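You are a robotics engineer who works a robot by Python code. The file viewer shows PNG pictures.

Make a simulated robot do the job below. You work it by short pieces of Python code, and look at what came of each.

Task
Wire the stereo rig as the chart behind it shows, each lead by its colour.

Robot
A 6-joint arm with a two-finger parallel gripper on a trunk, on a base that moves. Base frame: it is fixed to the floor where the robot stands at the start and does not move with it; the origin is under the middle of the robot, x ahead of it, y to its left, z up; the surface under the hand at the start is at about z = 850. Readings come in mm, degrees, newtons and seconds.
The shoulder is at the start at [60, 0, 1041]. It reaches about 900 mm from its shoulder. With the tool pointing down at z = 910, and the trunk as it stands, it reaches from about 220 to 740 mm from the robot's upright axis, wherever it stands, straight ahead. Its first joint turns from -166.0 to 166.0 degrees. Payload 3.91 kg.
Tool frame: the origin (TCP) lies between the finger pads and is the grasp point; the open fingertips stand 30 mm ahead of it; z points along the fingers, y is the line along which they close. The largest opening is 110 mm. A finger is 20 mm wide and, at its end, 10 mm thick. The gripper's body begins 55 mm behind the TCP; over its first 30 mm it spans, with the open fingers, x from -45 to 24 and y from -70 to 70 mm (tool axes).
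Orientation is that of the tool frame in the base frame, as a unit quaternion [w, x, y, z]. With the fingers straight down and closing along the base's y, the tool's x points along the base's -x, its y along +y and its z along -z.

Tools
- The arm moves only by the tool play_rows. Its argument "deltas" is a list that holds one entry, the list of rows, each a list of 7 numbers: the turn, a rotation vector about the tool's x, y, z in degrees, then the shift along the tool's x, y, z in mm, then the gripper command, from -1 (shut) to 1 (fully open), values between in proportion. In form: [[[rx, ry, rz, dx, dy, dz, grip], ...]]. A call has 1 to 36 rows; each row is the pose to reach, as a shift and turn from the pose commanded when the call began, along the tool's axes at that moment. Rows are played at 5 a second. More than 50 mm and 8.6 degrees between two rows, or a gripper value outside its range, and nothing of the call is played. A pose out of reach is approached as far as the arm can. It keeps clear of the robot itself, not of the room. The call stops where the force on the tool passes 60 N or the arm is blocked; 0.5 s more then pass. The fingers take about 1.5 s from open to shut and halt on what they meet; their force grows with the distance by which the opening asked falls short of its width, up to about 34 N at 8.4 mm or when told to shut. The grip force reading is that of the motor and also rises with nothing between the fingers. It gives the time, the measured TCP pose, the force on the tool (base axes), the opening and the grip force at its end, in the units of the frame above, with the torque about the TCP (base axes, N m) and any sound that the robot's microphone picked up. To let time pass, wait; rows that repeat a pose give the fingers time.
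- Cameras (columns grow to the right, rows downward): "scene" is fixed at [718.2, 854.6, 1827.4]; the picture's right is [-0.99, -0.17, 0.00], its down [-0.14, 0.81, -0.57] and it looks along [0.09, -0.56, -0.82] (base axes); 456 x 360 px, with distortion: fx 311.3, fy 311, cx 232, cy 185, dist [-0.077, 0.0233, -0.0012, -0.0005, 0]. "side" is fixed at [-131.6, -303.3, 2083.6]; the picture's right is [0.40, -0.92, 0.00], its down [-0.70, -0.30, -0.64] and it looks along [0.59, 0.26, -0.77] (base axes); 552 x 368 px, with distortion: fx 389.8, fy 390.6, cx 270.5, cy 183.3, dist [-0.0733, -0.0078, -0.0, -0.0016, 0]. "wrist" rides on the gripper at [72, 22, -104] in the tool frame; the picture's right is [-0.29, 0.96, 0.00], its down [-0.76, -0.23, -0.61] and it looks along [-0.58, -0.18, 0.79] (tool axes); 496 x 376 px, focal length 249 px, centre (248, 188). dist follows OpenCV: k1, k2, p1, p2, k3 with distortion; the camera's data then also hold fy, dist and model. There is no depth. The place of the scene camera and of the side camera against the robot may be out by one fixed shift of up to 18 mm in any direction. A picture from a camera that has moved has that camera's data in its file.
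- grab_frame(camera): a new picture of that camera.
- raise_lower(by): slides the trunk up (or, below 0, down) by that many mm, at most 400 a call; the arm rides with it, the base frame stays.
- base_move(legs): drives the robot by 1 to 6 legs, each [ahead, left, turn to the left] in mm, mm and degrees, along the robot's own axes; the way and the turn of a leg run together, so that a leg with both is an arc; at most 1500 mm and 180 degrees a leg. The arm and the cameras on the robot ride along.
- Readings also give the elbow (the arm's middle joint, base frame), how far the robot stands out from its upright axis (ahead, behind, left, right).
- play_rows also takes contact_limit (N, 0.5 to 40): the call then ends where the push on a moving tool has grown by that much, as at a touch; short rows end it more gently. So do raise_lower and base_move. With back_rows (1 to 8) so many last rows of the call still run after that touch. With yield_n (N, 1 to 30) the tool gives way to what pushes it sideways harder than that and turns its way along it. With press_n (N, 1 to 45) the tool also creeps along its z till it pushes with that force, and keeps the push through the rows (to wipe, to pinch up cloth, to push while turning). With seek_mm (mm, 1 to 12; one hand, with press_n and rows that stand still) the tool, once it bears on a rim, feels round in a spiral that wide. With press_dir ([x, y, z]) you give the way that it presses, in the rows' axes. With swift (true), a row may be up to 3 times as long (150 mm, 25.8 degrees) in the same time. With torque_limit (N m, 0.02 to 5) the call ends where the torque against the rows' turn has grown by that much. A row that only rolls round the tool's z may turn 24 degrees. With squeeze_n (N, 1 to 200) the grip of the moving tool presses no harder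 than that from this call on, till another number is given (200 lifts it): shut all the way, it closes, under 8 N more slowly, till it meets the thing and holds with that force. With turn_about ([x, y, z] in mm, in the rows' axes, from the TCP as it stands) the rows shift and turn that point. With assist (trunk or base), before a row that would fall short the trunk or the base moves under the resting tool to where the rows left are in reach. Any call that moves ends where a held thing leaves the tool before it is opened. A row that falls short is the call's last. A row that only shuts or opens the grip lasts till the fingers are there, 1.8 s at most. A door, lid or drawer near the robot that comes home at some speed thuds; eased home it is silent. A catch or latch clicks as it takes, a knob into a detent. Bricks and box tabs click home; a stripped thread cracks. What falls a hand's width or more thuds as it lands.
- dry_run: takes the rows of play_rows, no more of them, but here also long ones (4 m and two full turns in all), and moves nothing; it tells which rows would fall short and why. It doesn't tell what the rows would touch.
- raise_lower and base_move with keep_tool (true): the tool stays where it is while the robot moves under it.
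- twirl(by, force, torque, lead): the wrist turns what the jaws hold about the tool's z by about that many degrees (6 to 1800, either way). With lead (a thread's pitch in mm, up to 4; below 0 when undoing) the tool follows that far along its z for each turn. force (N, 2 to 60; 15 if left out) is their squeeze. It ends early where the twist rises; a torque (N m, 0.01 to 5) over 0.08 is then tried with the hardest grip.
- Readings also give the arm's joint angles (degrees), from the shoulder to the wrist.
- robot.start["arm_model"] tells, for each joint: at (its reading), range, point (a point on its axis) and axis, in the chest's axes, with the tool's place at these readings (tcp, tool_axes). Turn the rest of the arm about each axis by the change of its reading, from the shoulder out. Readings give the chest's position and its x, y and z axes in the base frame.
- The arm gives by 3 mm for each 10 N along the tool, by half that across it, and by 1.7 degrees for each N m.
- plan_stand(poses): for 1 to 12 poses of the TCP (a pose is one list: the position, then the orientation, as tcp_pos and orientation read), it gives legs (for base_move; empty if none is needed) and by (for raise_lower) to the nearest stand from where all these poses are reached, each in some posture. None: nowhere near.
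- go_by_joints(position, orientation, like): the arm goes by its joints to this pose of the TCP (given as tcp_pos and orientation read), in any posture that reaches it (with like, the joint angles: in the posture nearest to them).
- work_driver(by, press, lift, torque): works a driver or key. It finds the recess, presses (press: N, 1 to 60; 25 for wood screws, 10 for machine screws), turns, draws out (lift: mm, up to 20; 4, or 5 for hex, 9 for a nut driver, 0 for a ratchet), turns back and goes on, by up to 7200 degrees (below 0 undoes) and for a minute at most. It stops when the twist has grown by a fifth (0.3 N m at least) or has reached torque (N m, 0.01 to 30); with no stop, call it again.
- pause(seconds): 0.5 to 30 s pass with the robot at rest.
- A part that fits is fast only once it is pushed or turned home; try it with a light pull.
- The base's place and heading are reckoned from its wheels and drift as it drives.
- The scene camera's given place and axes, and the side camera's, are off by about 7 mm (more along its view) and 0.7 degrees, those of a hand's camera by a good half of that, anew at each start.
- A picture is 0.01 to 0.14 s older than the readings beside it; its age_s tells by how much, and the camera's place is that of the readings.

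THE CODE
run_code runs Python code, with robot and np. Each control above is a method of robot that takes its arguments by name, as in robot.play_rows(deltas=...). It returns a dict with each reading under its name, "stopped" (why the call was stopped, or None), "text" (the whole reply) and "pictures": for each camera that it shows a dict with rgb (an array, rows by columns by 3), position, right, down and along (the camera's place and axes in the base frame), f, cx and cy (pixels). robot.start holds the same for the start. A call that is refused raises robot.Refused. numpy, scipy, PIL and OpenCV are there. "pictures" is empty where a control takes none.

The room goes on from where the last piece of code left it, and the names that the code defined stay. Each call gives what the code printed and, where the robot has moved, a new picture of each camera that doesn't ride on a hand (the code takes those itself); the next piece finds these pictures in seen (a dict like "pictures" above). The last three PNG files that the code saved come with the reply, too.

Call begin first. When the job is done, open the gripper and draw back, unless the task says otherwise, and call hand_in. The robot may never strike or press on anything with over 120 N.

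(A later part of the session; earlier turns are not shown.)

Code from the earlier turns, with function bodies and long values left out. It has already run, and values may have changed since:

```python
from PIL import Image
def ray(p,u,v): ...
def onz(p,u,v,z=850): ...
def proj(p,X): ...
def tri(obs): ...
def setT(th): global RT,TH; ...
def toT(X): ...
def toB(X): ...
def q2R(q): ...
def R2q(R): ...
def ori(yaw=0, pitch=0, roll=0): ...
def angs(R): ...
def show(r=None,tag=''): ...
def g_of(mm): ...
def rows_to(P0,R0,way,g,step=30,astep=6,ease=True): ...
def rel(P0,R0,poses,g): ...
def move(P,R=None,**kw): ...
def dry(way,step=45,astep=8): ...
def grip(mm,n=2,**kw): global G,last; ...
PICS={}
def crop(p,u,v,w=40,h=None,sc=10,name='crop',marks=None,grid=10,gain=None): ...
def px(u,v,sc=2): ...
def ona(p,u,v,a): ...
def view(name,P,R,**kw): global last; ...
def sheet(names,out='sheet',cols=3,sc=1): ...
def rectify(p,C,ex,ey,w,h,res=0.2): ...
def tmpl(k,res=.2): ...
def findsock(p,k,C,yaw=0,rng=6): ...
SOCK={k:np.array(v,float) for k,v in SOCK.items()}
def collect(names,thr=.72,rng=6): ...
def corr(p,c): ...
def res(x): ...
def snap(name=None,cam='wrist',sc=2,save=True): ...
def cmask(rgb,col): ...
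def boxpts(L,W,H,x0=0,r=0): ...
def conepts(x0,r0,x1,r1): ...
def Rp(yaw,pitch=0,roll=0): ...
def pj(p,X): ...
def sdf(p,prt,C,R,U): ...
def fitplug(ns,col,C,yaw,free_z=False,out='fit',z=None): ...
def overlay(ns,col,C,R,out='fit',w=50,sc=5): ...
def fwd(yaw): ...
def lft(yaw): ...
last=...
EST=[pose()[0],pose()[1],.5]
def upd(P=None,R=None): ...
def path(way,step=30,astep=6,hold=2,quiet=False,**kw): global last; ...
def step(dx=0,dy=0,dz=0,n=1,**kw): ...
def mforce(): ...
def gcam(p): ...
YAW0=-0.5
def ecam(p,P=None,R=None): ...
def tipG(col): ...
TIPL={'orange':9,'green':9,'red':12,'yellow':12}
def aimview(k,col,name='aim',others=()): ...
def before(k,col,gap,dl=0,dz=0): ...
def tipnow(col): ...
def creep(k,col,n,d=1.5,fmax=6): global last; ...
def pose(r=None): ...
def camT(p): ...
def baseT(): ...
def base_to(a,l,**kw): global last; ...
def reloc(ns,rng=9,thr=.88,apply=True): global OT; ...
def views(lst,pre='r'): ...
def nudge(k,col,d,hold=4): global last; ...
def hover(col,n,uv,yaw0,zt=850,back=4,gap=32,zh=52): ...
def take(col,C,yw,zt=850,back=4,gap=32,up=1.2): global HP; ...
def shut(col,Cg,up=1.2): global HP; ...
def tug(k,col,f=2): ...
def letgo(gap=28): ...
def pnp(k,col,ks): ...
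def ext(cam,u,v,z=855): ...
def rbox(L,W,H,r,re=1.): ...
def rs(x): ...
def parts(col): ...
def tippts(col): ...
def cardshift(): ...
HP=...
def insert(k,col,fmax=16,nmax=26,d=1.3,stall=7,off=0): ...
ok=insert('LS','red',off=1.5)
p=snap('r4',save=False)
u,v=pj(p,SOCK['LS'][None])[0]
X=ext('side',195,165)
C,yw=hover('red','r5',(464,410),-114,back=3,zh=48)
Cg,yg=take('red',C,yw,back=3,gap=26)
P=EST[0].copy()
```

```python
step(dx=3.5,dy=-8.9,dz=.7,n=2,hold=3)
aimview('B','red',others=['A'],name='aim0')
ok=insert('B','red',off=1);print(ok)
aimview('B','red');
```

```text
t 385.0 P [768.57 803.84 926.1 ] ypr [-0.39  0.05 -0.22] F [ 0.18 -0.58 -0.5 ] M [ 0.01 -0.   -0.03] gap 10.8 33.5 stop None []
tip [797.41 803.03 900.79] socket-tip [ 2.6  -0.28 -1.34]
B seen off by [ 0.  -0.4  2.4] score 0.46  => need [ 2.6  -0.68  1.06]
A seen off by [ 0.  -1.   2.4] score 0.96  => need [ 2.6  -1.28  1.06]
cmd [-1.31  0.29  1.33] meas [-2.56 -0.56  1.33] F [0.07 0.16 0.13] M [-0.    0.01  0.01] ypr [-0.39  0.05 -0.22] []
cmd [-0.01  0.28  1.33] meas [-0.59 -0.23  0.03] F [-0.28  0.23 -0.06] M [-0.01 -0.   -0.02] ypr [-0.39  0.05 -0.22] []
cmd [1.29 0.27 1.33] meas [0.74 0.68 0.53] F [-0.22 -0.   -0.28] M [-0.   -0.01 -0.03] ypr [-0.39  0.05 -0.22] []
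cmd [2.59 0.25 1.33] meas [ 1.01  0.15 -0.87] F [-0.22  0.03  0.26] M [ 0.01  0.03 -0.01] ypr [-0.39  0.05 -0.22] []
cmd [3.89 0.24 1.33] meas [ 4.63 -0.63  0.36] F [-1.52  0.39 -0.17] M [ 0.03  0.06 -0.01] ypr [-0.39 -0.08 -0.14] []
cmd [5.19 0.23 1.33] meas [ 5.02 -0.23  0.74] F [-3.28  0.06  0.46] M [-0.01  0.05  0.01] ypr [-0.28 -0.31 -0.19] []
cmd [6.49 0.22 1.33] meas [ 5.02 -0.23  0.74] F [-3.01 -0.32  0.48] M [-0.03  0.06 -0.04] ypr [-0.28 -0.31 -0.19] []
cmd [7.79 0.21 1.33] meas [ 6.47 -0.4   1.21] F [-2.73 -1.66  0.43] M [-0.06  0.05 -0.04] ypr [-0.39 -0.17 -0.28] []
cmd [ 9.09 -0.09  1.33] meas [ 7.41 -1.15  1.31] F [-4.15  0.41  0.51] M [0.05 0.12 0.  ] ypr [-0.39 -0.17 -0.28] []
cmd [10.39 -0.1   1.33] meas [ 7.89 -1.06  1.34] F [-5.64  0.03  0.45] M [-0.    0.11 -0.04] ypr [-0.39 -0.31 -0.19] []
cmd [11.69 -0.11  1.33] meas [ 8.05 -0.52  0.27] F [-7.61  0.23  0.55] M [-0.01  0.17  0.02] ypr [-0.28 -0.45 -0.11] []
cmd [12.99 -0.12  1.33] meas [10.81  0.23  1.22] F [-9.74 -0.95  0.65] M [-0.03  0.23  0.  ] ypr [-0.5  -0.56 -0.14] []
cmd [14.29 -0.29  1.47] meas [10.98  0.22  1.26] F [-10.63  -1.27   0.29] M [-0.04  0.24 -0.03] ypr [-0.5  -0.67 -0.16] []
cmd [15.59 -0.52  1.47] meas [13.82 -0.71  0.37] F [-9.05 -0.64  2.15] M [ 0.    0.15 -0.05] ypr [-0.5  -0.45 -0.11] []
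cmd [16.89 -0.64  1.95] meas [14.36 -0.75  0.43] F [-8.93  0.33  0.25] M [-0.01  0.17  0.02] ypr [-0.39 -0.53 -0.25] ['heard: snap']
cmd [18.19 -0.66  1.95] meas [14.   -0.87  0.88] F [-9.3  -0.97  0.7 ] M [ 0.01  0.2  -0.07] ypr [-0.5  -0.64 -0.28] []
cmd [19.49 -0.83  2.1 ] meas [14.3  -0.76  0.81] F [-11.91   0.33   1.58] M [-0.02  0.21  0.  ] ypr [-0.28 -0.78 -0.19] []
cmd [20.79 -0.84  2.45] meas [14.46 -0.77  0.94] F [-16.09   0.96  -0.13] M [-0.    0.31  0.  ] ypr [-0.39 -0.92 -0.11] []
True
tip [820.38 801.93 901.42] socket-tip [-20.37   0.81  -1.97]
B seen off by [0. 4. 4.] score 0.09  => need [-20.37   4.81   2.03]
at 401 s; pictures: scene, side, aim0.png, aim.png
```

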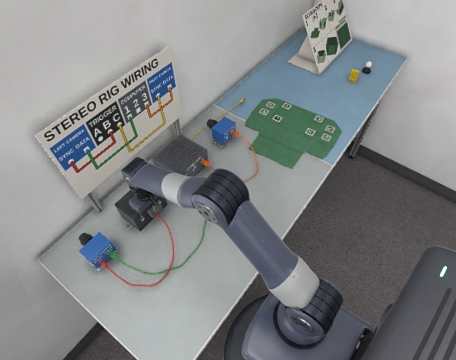

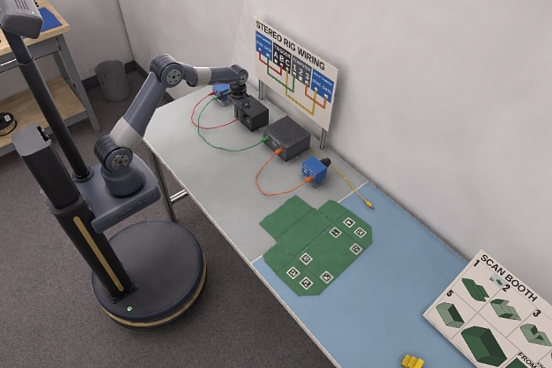

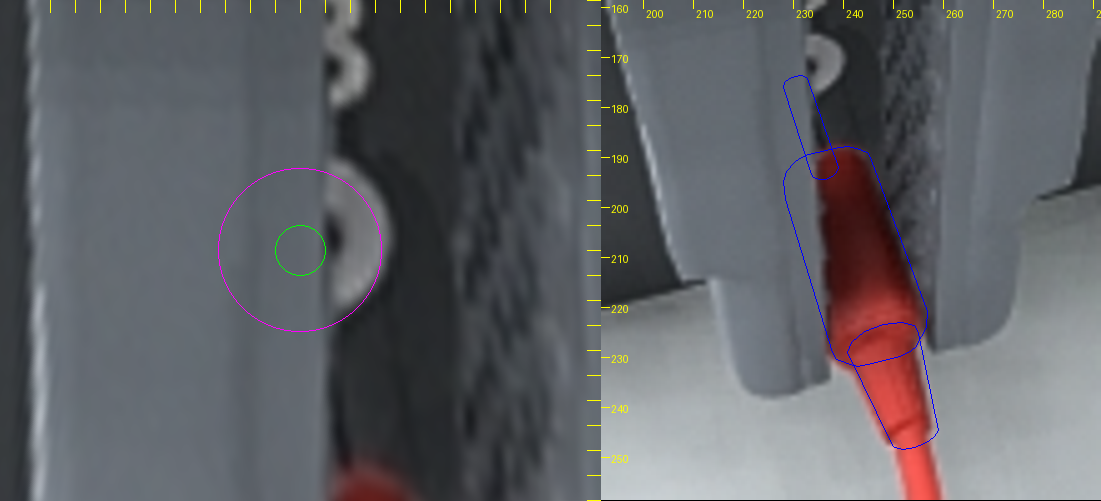

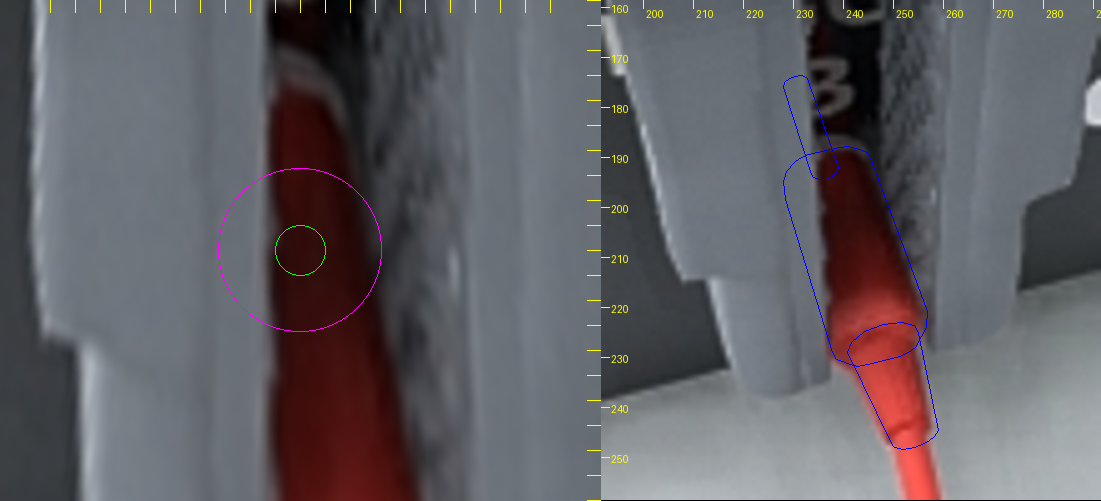

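```python
assert tug('B','red')
letgo(20);grip(45)
move([720,800,985],ori(0,15));snap('r6')
move([600,780,1030],ori(0,15))
base_to(150,200)
ns=views([([715,385,965],ori(0,25)),([700,480,975],ori(20,25)),([715,400,965],ori(20,20))])
reloc(ns,rng=12)
move([760,170,1010],ori(10,25));snap('y1')
print(baseT())
```

```text
cmd [18.79 -0.73  2.42] meas [14.41 -0.91  0.88] F [-13.19   0.78   1.74] M [ 0.02  0.25 -0.01] ypr [-0.28 -0.84 -0.44] []
cmd [16.79 -0.64  2.77] meas [14.44 -0.88  0.92] F [-7.17  1.38 -1.29] M [0.02 0.18 0.02] ypr [-0.39 -0.56 -0.14] []
cmd [14.79 -0.47  2.51] meas [14.37 -0.79  0.89] F [-0.59  0.9  -3.55] M [0.03 0.09 0.01] ypr [-0.28 -0.22 -0.05] []
cmd [13.99 -0.36  1.81] meas [14.4  -0.87  0.98] F [ 0.98  0.8  -1.38] M [ 0.03 -0.04  0.02] ypr [-0.39  0.17 -0.2 ] []
cmd [13.19 -0.27  1.54] meas [14.46 -0.9   1.05] F [ 3.73  0.17 -1.81] M [0.05 0.01 0.02] ypr [-0.39  0.3  -0.28] []
cmd [15.39 -0.27  1.54] meas [14.33 -0.86  0.9 ] F [-2.87 -0.66 -0.63] M [0.02 0.04 0.01] ypr [-0.5  -0.2  -0.17] []
grip t 407.4 P [786.23 804.02 924.2 ] ypr [-0.5   0.05 -0.22] F [0.22 0.45 0.4 ] M [ 0.   -0.03  0.05] gap 19.9 0.1 stop None []
 t 408.7 P [784.64 802.08 965.3 ] ypr [-0.5   0.05 -0.22] F [-0.28  0.76 -0.1 ] M [-0.02 -0.01  0.04] gap 19.9 0.0 stop None []
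grip t 409.7 P [783.56 802.87 965.4 ] ypr [-0.5   0.05 -0.22] F [0.49 0.36 0.2 ] M [ 0.01 -0.02  0.01] gap 44.6 0.1 stop None []
 t 410.9 P [718.57 799.21 986.  ] ypr [-0.01 14.91 -0.06] F [-0.04 -0.58 -1.2 ] M [-0.02 -0.01  0.03] gap 44.6 0.0 stop None []
 t 413.1 P [ 601.7   778.37 1029.2 ] ypr [-0.01 14.91 -0.06] F [0.4  0.54 0.1 ] M [ 0.02  0.   -0.01] gap 44.6 0.0 stop None []
base (array([147.51, 199.12]), np.float64(-0.34440179083031097)) None
 t 416.6 P [ 598.07  175.9  1029.4 ] ypr [-0.35 14.97 -0.24] F [0.31 0.05 0.1 ] M [-0.01 -0.   -0.05] gap 44.6 0.2 stop None []
[('r0', 'RS', 0.98), ('r1', 'C', 0.97), ('r1', 'RS', 0.98), ('r2', '2', 0.96)]
shift [-2.91  1.09  0.22 -0.47] +- [0.59 0.49 0.32 0.12] chi 0.45
 t 426.3 P [ 761.5   171.06 1009.5 ] ypr [ 9.93 25.14  0.06] F [-0.64  0.57  0.2 ] M [0.02 0.01 0.03] gap 44.6 0.1 stop None []
(array([153.14, 192.82]), np.float64(0.1288484786853985))
at 426 s; pictures: scene, side, r6.png, y1.png
```

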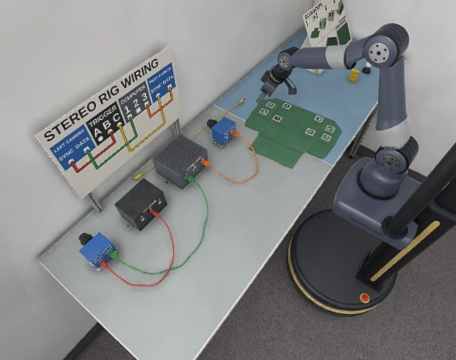

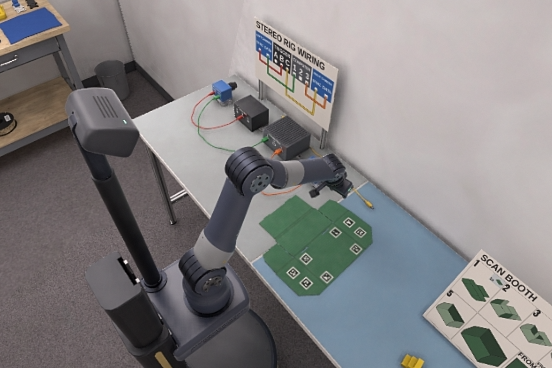

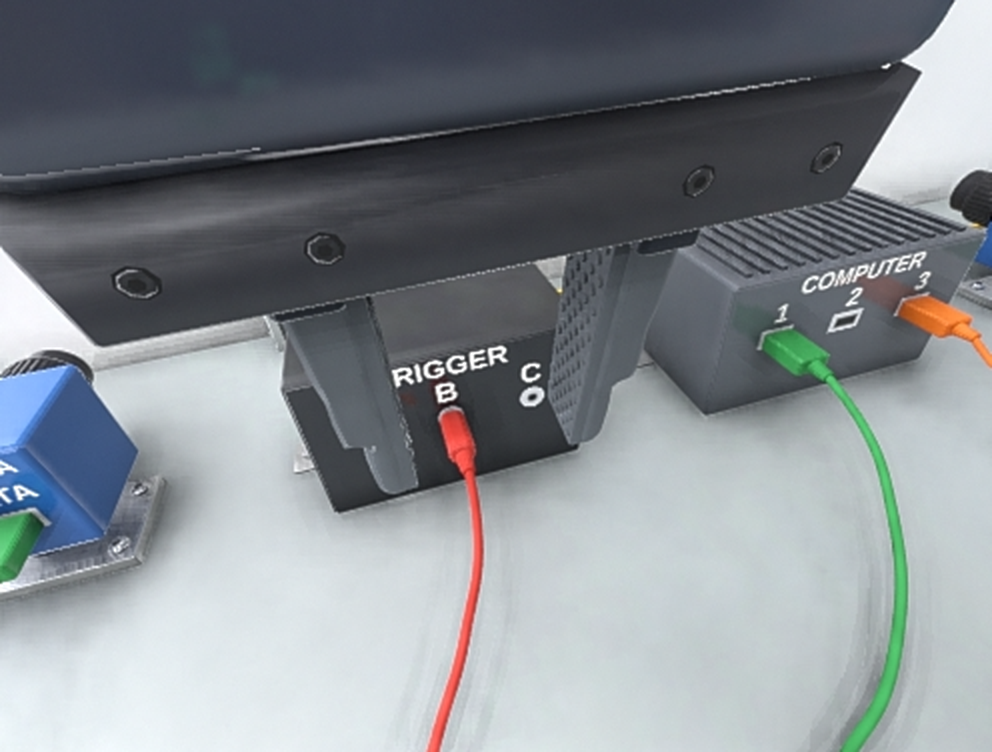

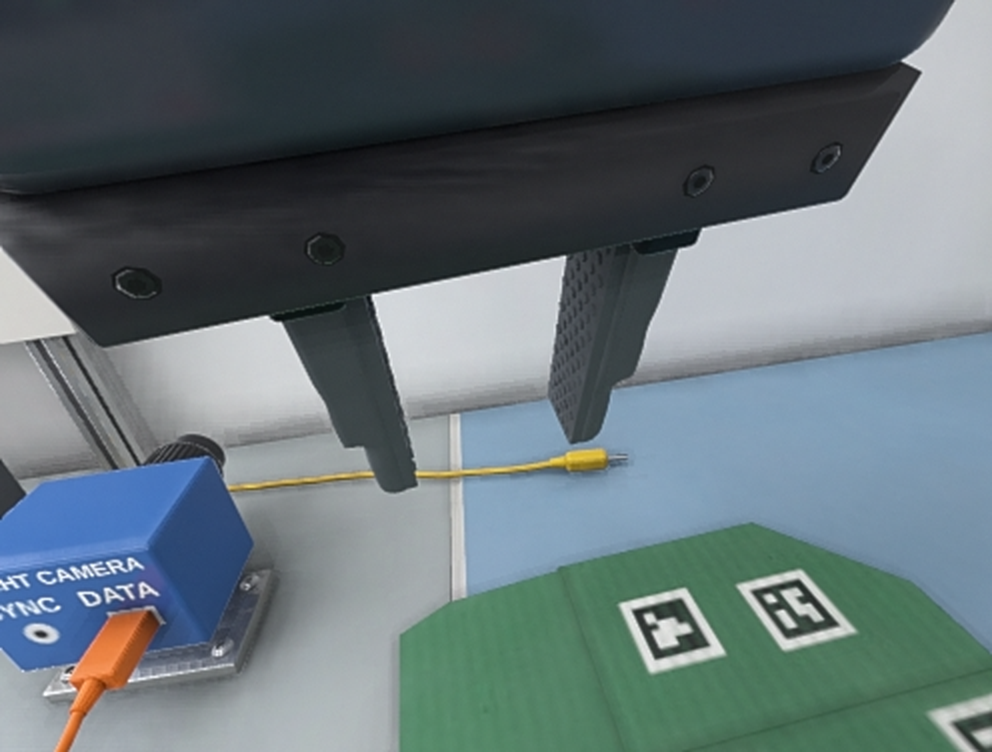

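```python
p=PICS['y1']
C0=onz(p,*px(587,460),857);C,yw=fitplug(['y1'],'yellow',[C0[0],C0[1],855.75],-100)
print('wall',onz(p,*px(455,414)),onz(p,*px(990,333)),'cable',onz(p,*px(455,474),852),onz(p,*px(230,487),852))
print('cam base',onz(p,*px(277,570),858),onz(p,*px(241,668),858),'card',onz(p,*px(752,522),853),onz(p,*px(401,635),853),onz(p,*px(452,601),853))
print('cable near post',onz(PICS['b2'],*px(497,317),852),onz(PICS['b2'],*px(560,302),852),onz(PICS['c10'],143,203,852),onz(PICS['c10'],210,191,852),'post',onz(PICS['c10'],170,190),'far plug',onz(PICS['b1'],*px(937,243),856))
g=PICS['g1'];print('edge',onz(g,*px(410,740)),onz(g,*px(365,450)),'chest',onz(g,*px(240,600),850),onz(g,*px(225,500),860))
print(dry([([C[0],C[1],881],ori(yw))]))
print(robot.dry_run.__doc__)
```

```text
plug [907.59 113.43 855.75] yaw -94.6 rms 0.145
wall [998.99 200.85 850.  ] [ 997.12 -256.78  850.  ] cable [918.61 201.93 852.  ] [943.64 366.12 852.  ]
cam base [851.59 302.52 858.  ] [795.81 302.45 858.  ] card [836.65  38.91 853.  ] [802.98 229.97 853.  ] [817.29 205.07 853.  ]
cable near post [940.4  458.09 852.  ] [942.8 401.9 852. ] [936.24 493.73 852.  ] [923.49 400.99 852.  ] post [969.05 458.61 850.  ] far plug [979.63 711.55 856.  ]
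edge [394.78 798.16 850.  ] [395.23 907.09 850.  ] chest [342.54 857.48 850.  ] [340.36 894.39 860.  ]
every row is in reach
None
at 426 s; pictures: scene, side, fit.png
```

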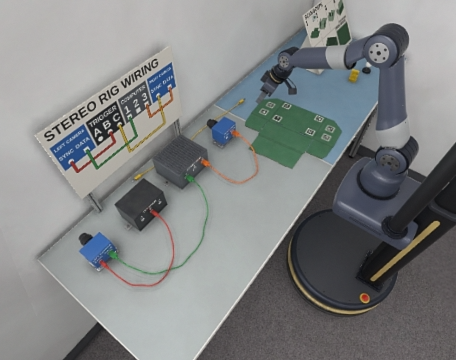

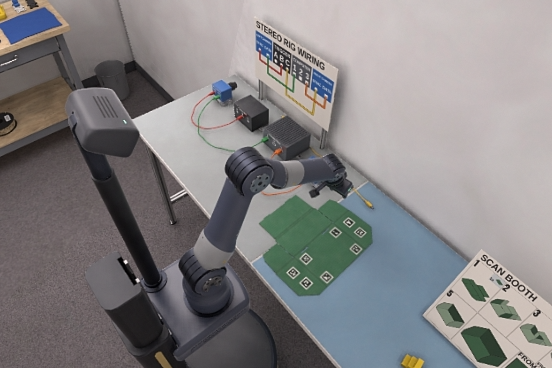

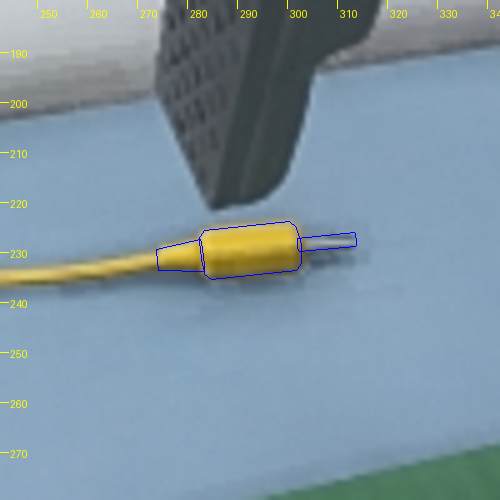

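```python
move([700,150,1010],ori(-30,10))
base_to(178,115)
last=robot.raise_lower(by=40);upd();show()
path([([800,130,980],ori(-94,0)),([895,125,945],ori(-94.6,0))],step=15,contact_limit=8);snap('y2');print(last['joint angles'],last['trunk travel left (down, up)'])
```

```text
t 428.6 P [ 698.05  150.38 1009.  ] ypr [-30.22   9.82  -0.21] F [ 0.51 -0.75 -0.9 ] M [-0.02  0.04  0.01] gap 44.6 0.1 stop None []
base (array([178.13, 113.8 ]), np.float64(0.028848478685397083)) None
 t 430.0 P [ 725.01   74.31 1010.7 ] ypr [-30.13   9.87  -0.06] F [1.16 0.16 0.1 ] M [ 0.01 -0.02  0.01] gap 44.6 0.1 stop None []
 t 431.1 P [ 724.08   73.71 1049.6 ] ypr [-30.13   9.87  -0.06] F [ 0.   0.  -0.7] M [-0.02  0.01  0.03] gap 44.6 0.0 stop None []
 t 440.4 P [894.71 127.24 944.2 ] ypr [-94.22   0.04  -0.16] F [0.61 1.   0.  ] M [ 0.    0.01 -0.01] gap 44.6 0.0 stop None []
[-0.7, 69.7, 0.0, 29.4, 0.0, 81.0, 95.3] [-521.0, 69.0]
at 440 s; pictures: scene, side, y2.png
```

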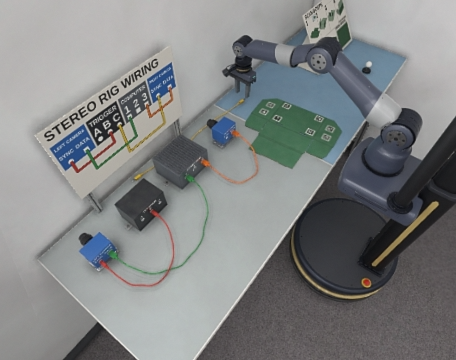

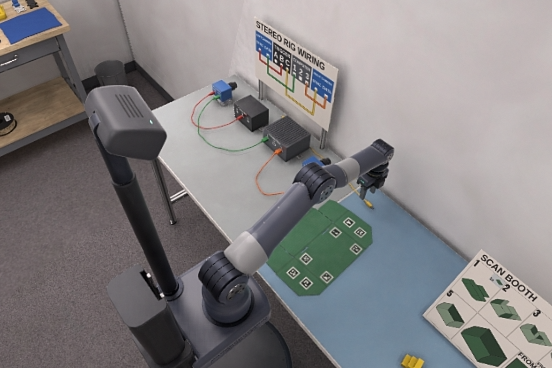

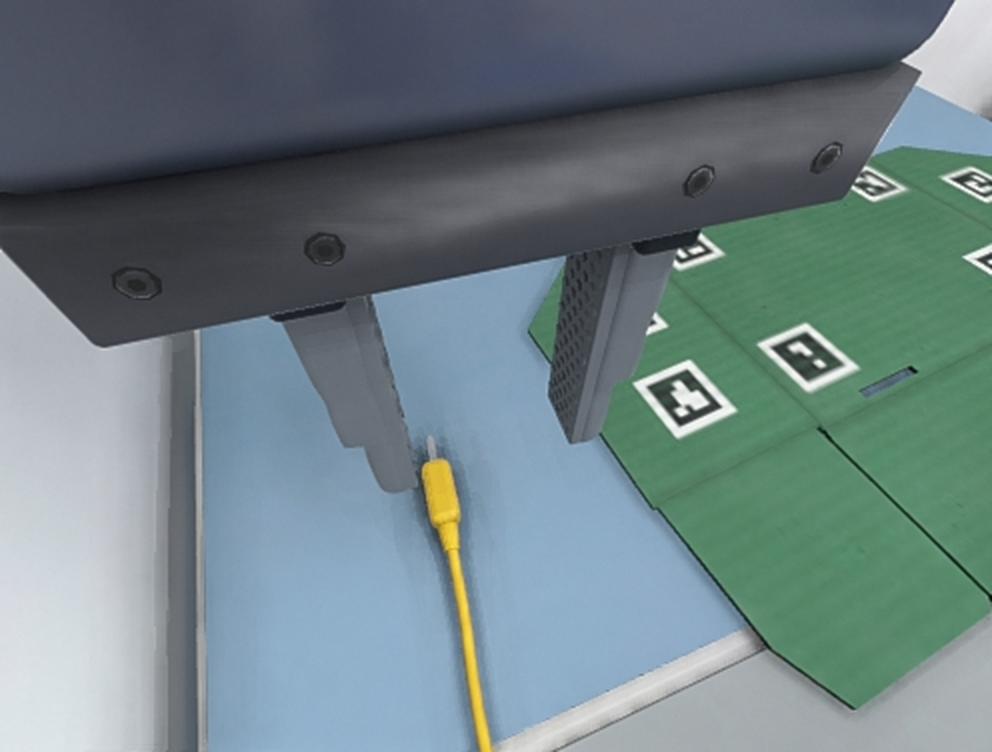

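```python
C,yw=hover('yellow','y2',(440,490),-95,back=3,zh=48);print(last['joint angles'])
Cg,yg=take('yellow',C,yw,back=3,gap=26)
assert abs(Cg[1])<3 and abs(yg)<5
shut('yellow',Cg)
W=[([900,90,915],ori(-95)),([880,-20,960],ori(-95,5)),([870,-80,1080],ori(-85,25)),([860,-40,1250],ori(-55,50)),([850,40,1420],ori(-25,70)),([830,90,1540],ori(0,80)),([520,100,1540],ori(0,80))]
print(dry(W));print(last['joint angles'])
```

```text
plug [909.23 114.71 855.75] yaw -96.5 rms 0.062
 t 441.8 P [909.66 117.23 898.5 ] ypr [-96.17  -0.2    0.11] F [-0.13 -0.4  -0.4 ] M [ 0.    0.01 -0.01] gap 44.6 0.0 stop None []
plug [911.02 114.02 855.75] yaw -96.9 rms 0.061
[0.3, 76.3, 0.0, 23.9, 0.2, 79.6, 96.4]
grip t 442.8 P [909.84 117.1  898.6 ] ypr [-96.17  -0.1    0.05] F [0.25 1.03 0.  ] M [0.03 0.01 0.  ] gap 25.7 0.1 stop None []
 t 443.7 P [912.87 115.41 887.7 ] ypr [-96.83  -0.15  -0.05] F [-0.17 -0.32  0.  ] M [0.01 0.02 0.  ] gap 25.7 0.0 stop None []
 t 446.1 P [913.08 116.09 879.2 ] ypr [-96.83  -0.15  -0.05] F [0.22 0.   0.  ] M [-0.04 -0.03  0.01] gap 25.7 0.1 stop stopped in row 9: the force on the tool changed by as much as was asked; the commanded pose now lies on the row's line, as far along as the tool got []
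plug [  2.5   -1.05 -24.25] yaw -0.2 rms 0.095
 t 446.7 P [912.36 116.39 880.7 ] ypr [-96.83  -0.15  -0.05] F [-0.63  0.12 -0.2 ] M [-0.02  0.01 -0.02] gap 25.7 0.1 stop None []
grip t 447.9 P [912.58 116.17 880.7 ] ypr [-96.83  -0.15  -0.05] F [ 0.4   0.32 -0.2 ] M [-0.01  0.03 -0.01] gap 10.7 33.8 stop None []
HP [  2.5    0.5  -24.95]
every row is in reach
[0.3, 78.4, 0.0, 22.5, 0.1, 79.0, 96.8]
at 448 s; pictures: scene, side, fit0.png, held.png, fit.png
```

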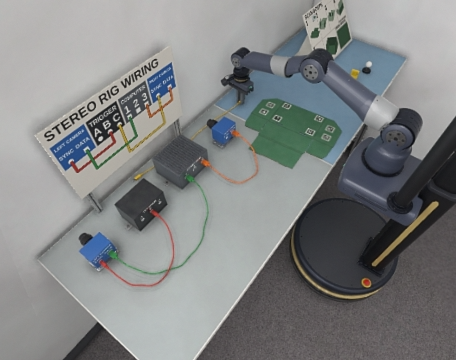

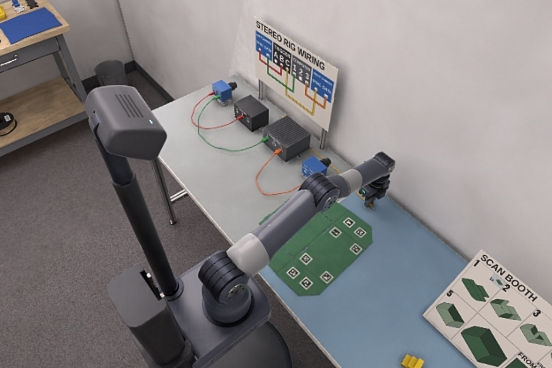

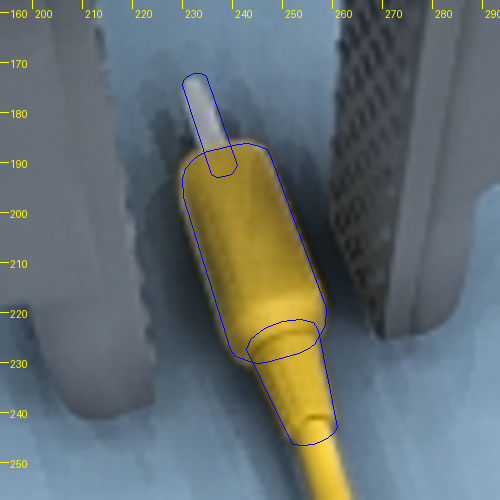

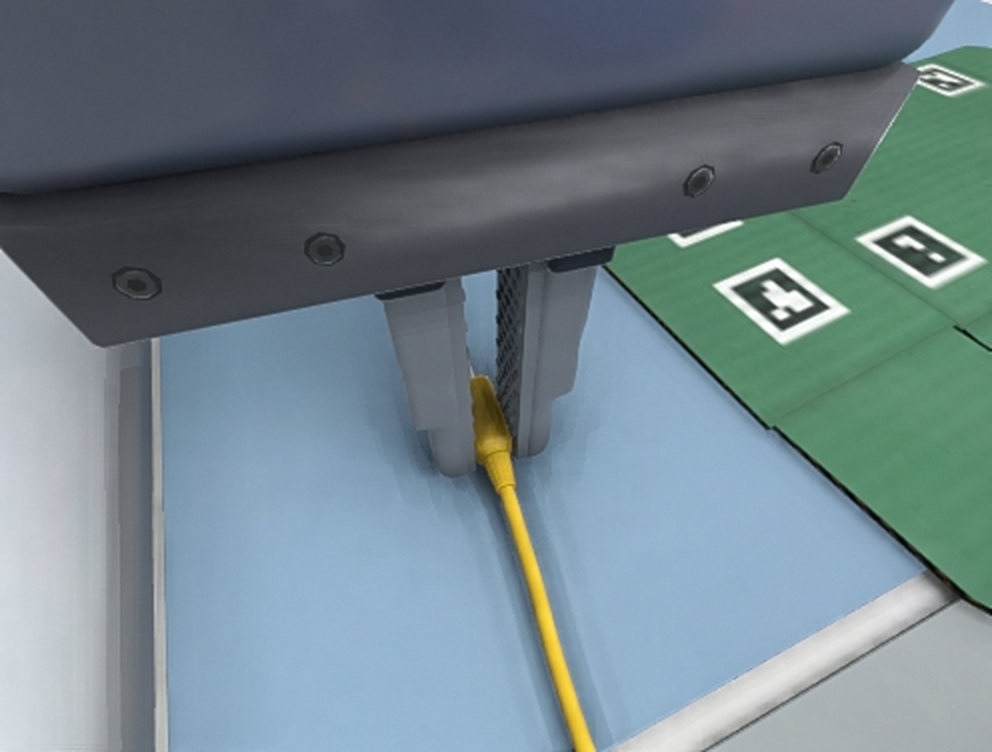

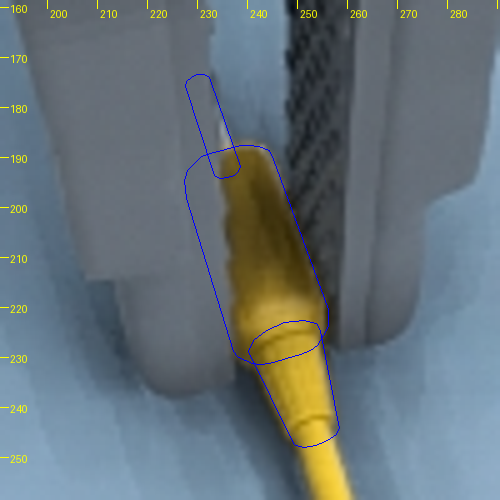

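```python
def ext2(name='e'):
    a=robot.grab_frame(camera='scene')['pictures']['scene']['rgb'][0:220,100:340];b=robot.grab_frame(camera='side')['pictures']['side']['rgb'][60:280,240:480]
    Image.fromarray(np.hstack([a,b])).resize((1440,660),Image.BICUBIC).save(name+'.png')
path(W[:3],step=12,astep=4,contact_limit=5);ext2('e1')
if not last['stopped']:
    path(W[3:4],step=12,astep=4,contact_limit=5);ext2('e2');print(last['joint angles'])
```

```text
t 460.7 P [ 869.45  -78.31 1080.3 ] ypr [-85.03  25.16   0.04] F [ 0.56  1.08 -0.4 ] M [-0.01  0.02  0.  ] gap 10.7 33.6 stop None []
 t 468.3 P [ 859.61  -39.89 1250.9 ] ypr [-55.34  50.34   0.1 ] F [-0.52 -0.73  0.  ] M [-0.02  0.01 -0.05] gap 10.7 34.0 stop None []
[3.1, 37.2, 0.0, 48.4, -42.1, 65.4, 60.6]
at 468 s; pictures: scene, side, e1.png, e2.png
```

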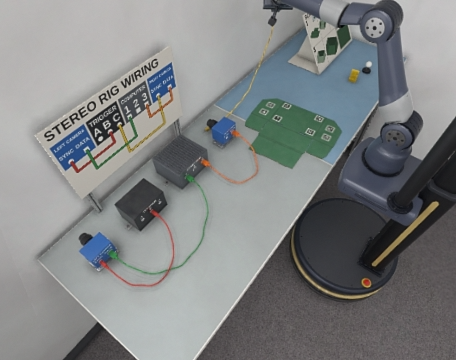

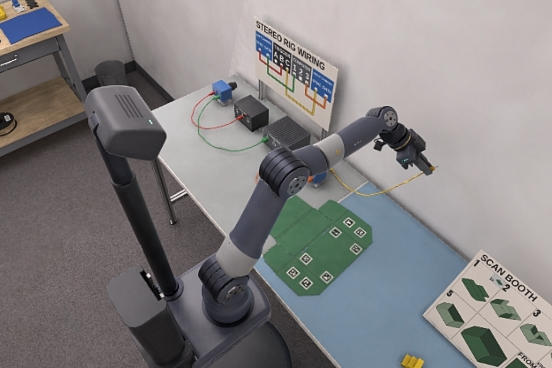

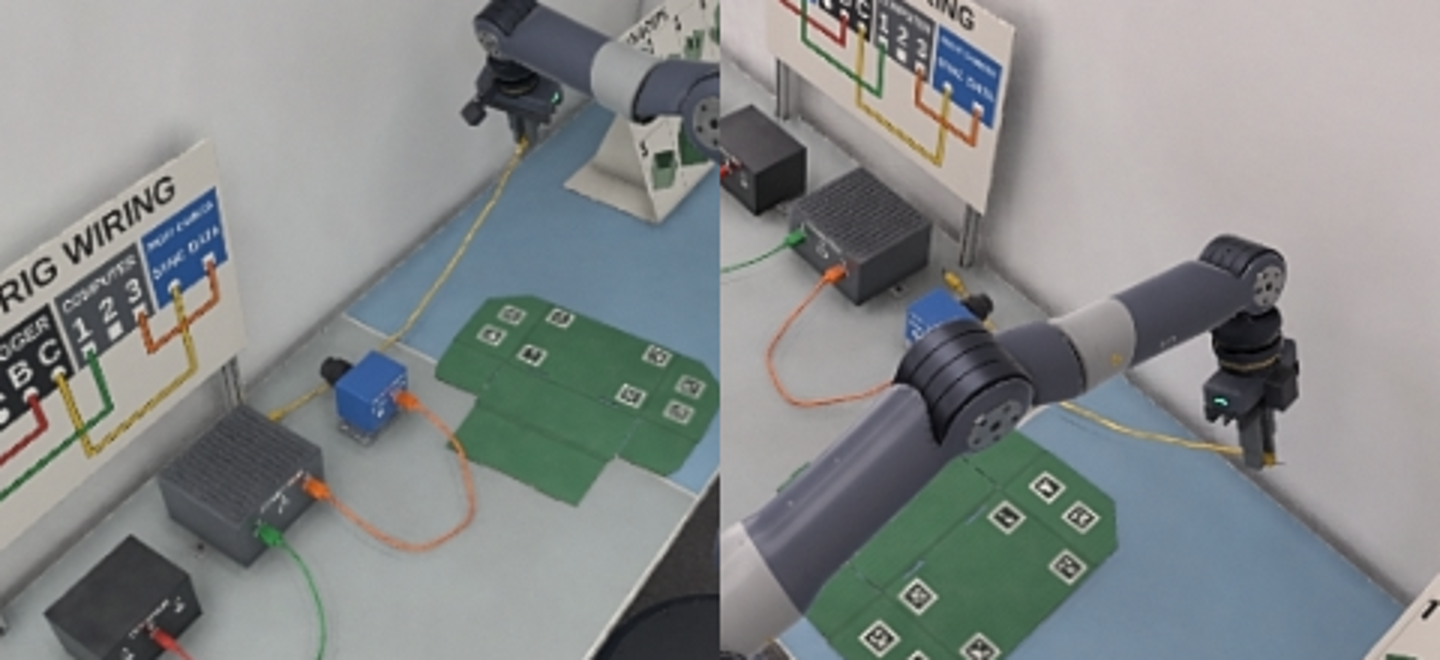

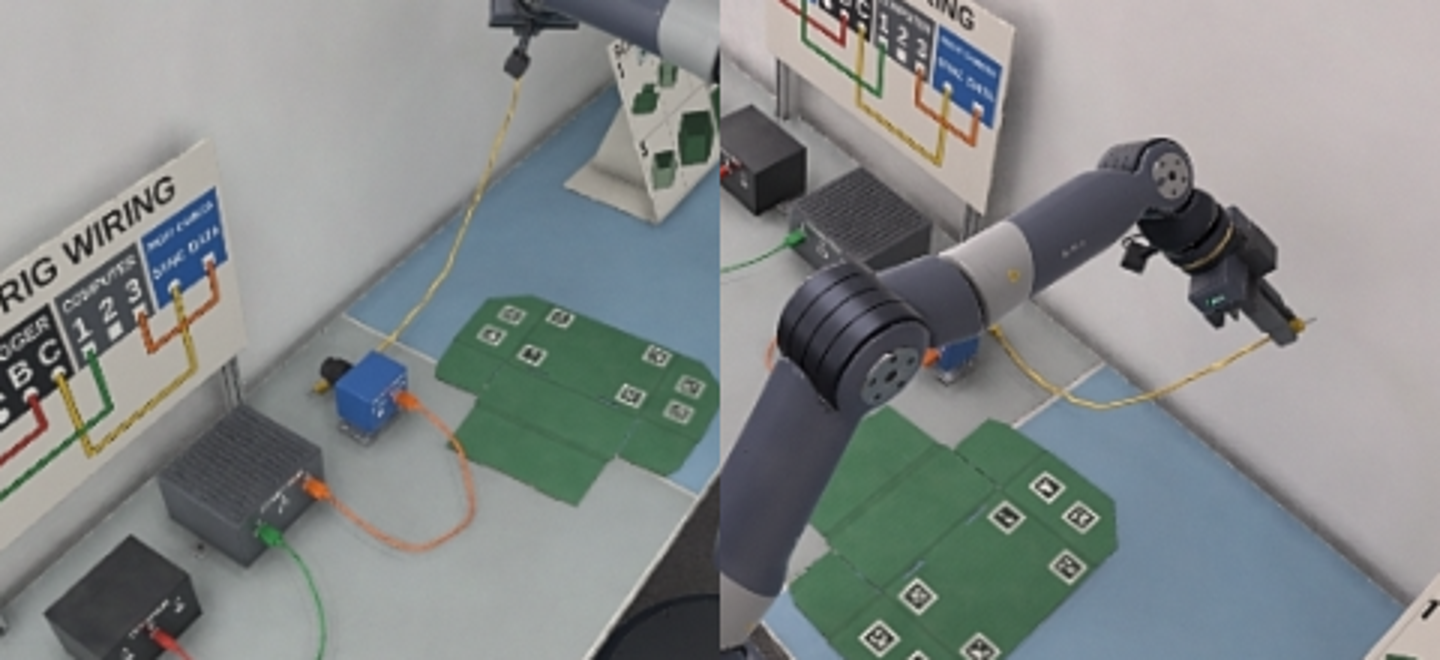

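```python
path([([865,-20,1380],ori(-35,65)),([865,40,1460],ori(-15,75))],step=12,astep=4,contact_limit=5);ext2('e1')
if not last['stopped']:
    path([([860,80,1560],ori(0,80))],step=8,astep=4,contact_limit=5);last=robot.pause(seconds=2);ext2('e2');print(last['joint angles'])
```

```text
t 478.3 P [ 864.99   41.48 1461.2 ] ypr [-14.68  74.95  -0.54] F [-0.98 -0.06  0.  ] M [-0.01 -0.    0.01] gap 10.7 33.3 stop None []
 t 483.7 P [ 857.63   81.2  1562.4 ] ypr [ 0.3  79.9  -0.37] F [-0.27  0.08 -0.2 ] M [-0.04  0.01  0.01] gap 10.7 33.8 stop None []
  off by 3.6
[5.0, 26.5, 0.0, 26.1, 6.1, 47.6, -5.0]
at 486 s; pictures: scene, side, e1.png, e2.png
```

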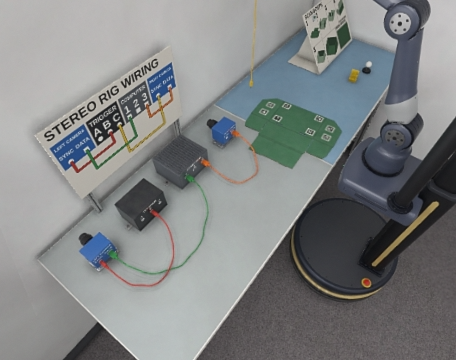

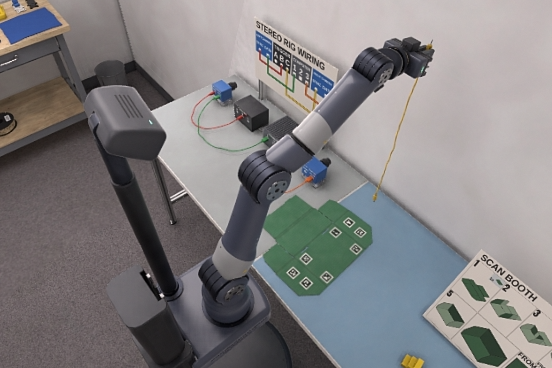

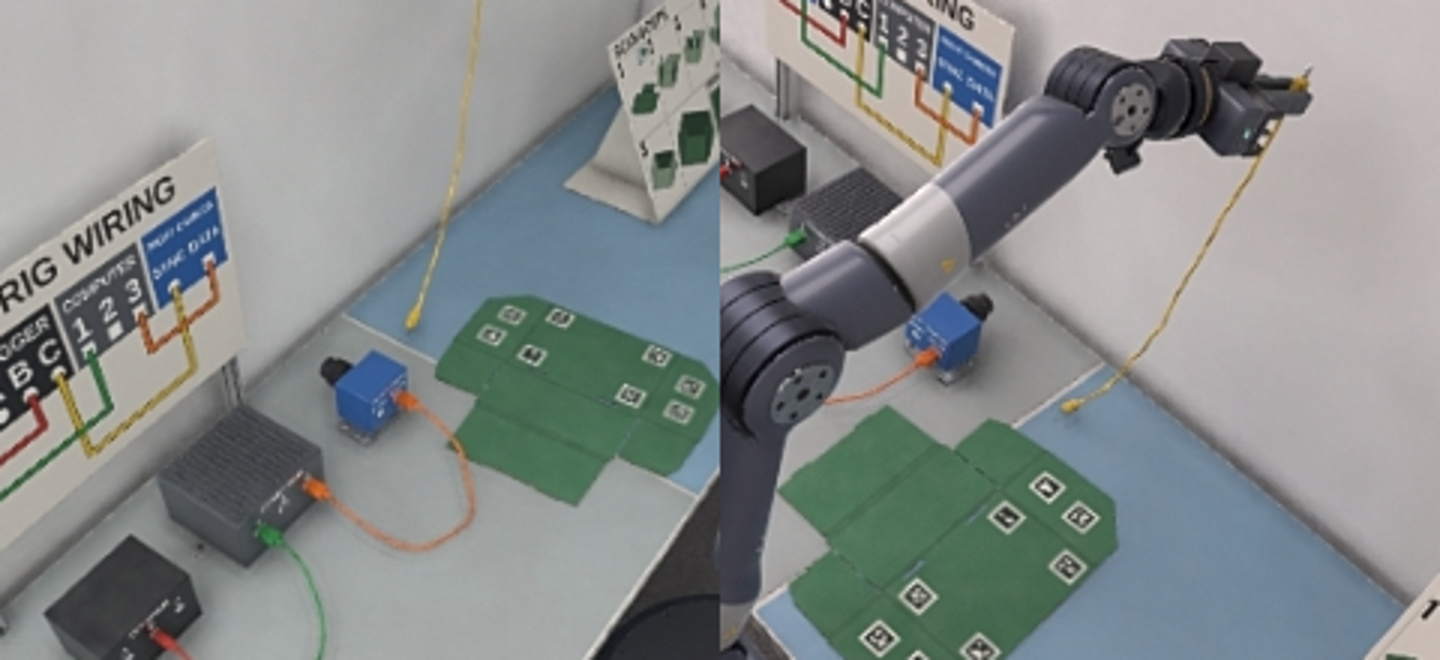

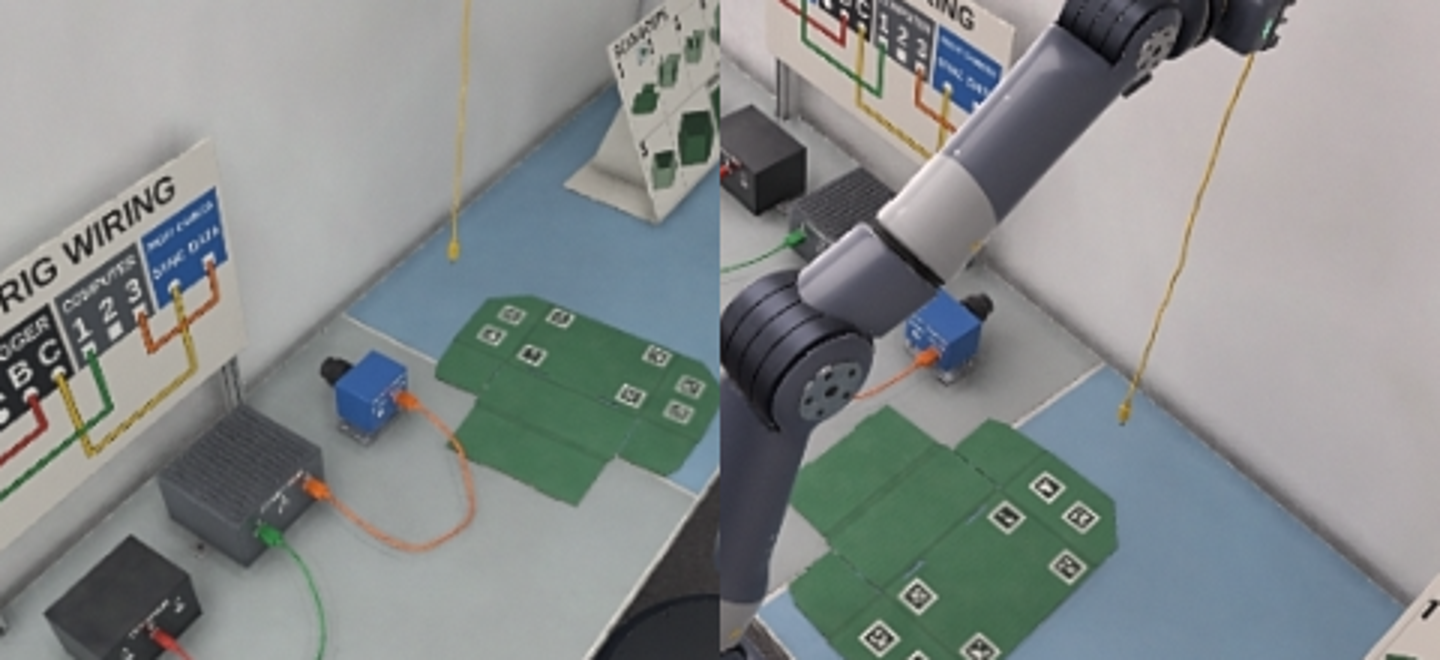

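```python
print('bottom',tri([(camT(seen['scene']),251,87),(camT(seen['side']),373.5,201.5)]))
upd()
move([650,90,1560],ori(0,75),step=14)
base_to(0,114)
base_to(0,600)
P=EST[0].copy()
W2=[([465,385,1545],ori(0,70))]
print(dry(W2));path(W2,step=12);last=robot.pause(seconds=3);upd();print(last['joint angles'])
```

```text
bottom (array([885.17, 107.06, 929.07]), [2.259354009654245, 2.259354009654577])
 t 489.4 P [ 648.8    92.66 1556.9 ] ypr [ 0.02 75.37 -0.  ] F [-0.67 -0.01 -1.  ] M [ 0.   -0.02  0.03] gap 10.7 34.6 stop None []
  off by 4.3
base (array([  1.57, 109.76]), np.float64(0.1288484786853985)) None
 t 491.0 P [ 472.7    88.19 1556.8 ] ypr [-0.18 75.27 -0.35] F [ 0.19 -0.35  0.1 ] M [ 0.02  0.01 -0.03] gap 10.7 34.0 stop None []
base (array([ -2.98, 598.03]), np.float64(0.3288484786853978)) None
 t 494.0 P [ 468.43  575.92 1556.2 ] ypr [-0.15 75.44 -0.02] F [-0.4   0.13 -0.4 ] M [-0.03 -0.01  0.03] gap 10.7 34.1 stop None []
every row is in reach
 t 498.4 P [ 466.35  386.68 1544.2 ] ypr [ 0.14 70.04 -0.1 ] F [ 0.26  0.36 -0.7 ] M [0.   0.04 0.  ] gap 10.7 34.2 stop None []
[44.7, 7.1, 0.0, 47.2, 44.6, 69.9, -37.4]
at 502 s; pictures: scene, side
```

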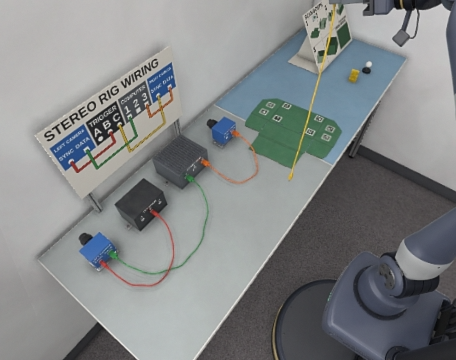

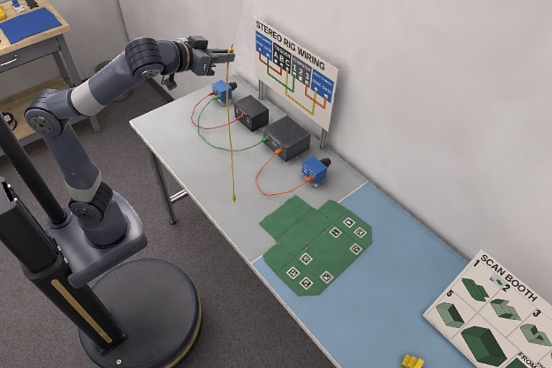

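```python
W3=[([445,300,1530],ori(0,70)),([445,315,1490],ori(5,68)),([450,385,1440],ori(15,62)),([460,495,1340],ori(25,50)),([480,610,1215],ori(35,35)),([540,720,1090],ori(30,15)),([620,770,1010],ori(15,0))]
print(dry(W3))
path(W3[:1],step=8);last=robot.pause(seconds=2)
path(W3[1:3],step=8);ext2('e1')
path(W3[3:],step=16);print(last['joint angles'])
a=robot.grab_frame(camera='scene')['pictures']['scene']['rgb'][100:320,120:360];b=robot.grab_frame(camera='side')['pictures']['side']['rgb'][80:300,140:380]
Image.fromarray(np.hstack([a,b])).resize((1440,660),Image.BICUBIC).save('e2.png')
```

```text
every row is in reach
 t 505.8 P [ 446.13  300.25 1529.8 ] ypr [ 0.28 69.97 -0.07] F [ 0.36 -0.26 -0.5 ] M [-0.03 -0.01 -0.01] gap 10.7 34.8 stop None []
 t 511.8 P [ 448.96  384.12 1441.4 ] ypr [14.82 61.91 -0.09] F [ 0.19 -0.58  0.8 ] M [-0.   -0.04  0.  ] gap 10.7 33.7 stop None []
 t 522.0 P [ 622.6   769.15 1010.9 ] ypr [15.    0.22  0.14] F [-0.85 -0.11 -0.3 ] M [0.   0.   0.01] gap 10.7 34.5 stop None []
[-16.3, 52.3, 0.0, 51.2, 0.1, 76.3, 1.6]
at 522 s; pictures: scene, side, e1.png, e2.png
```

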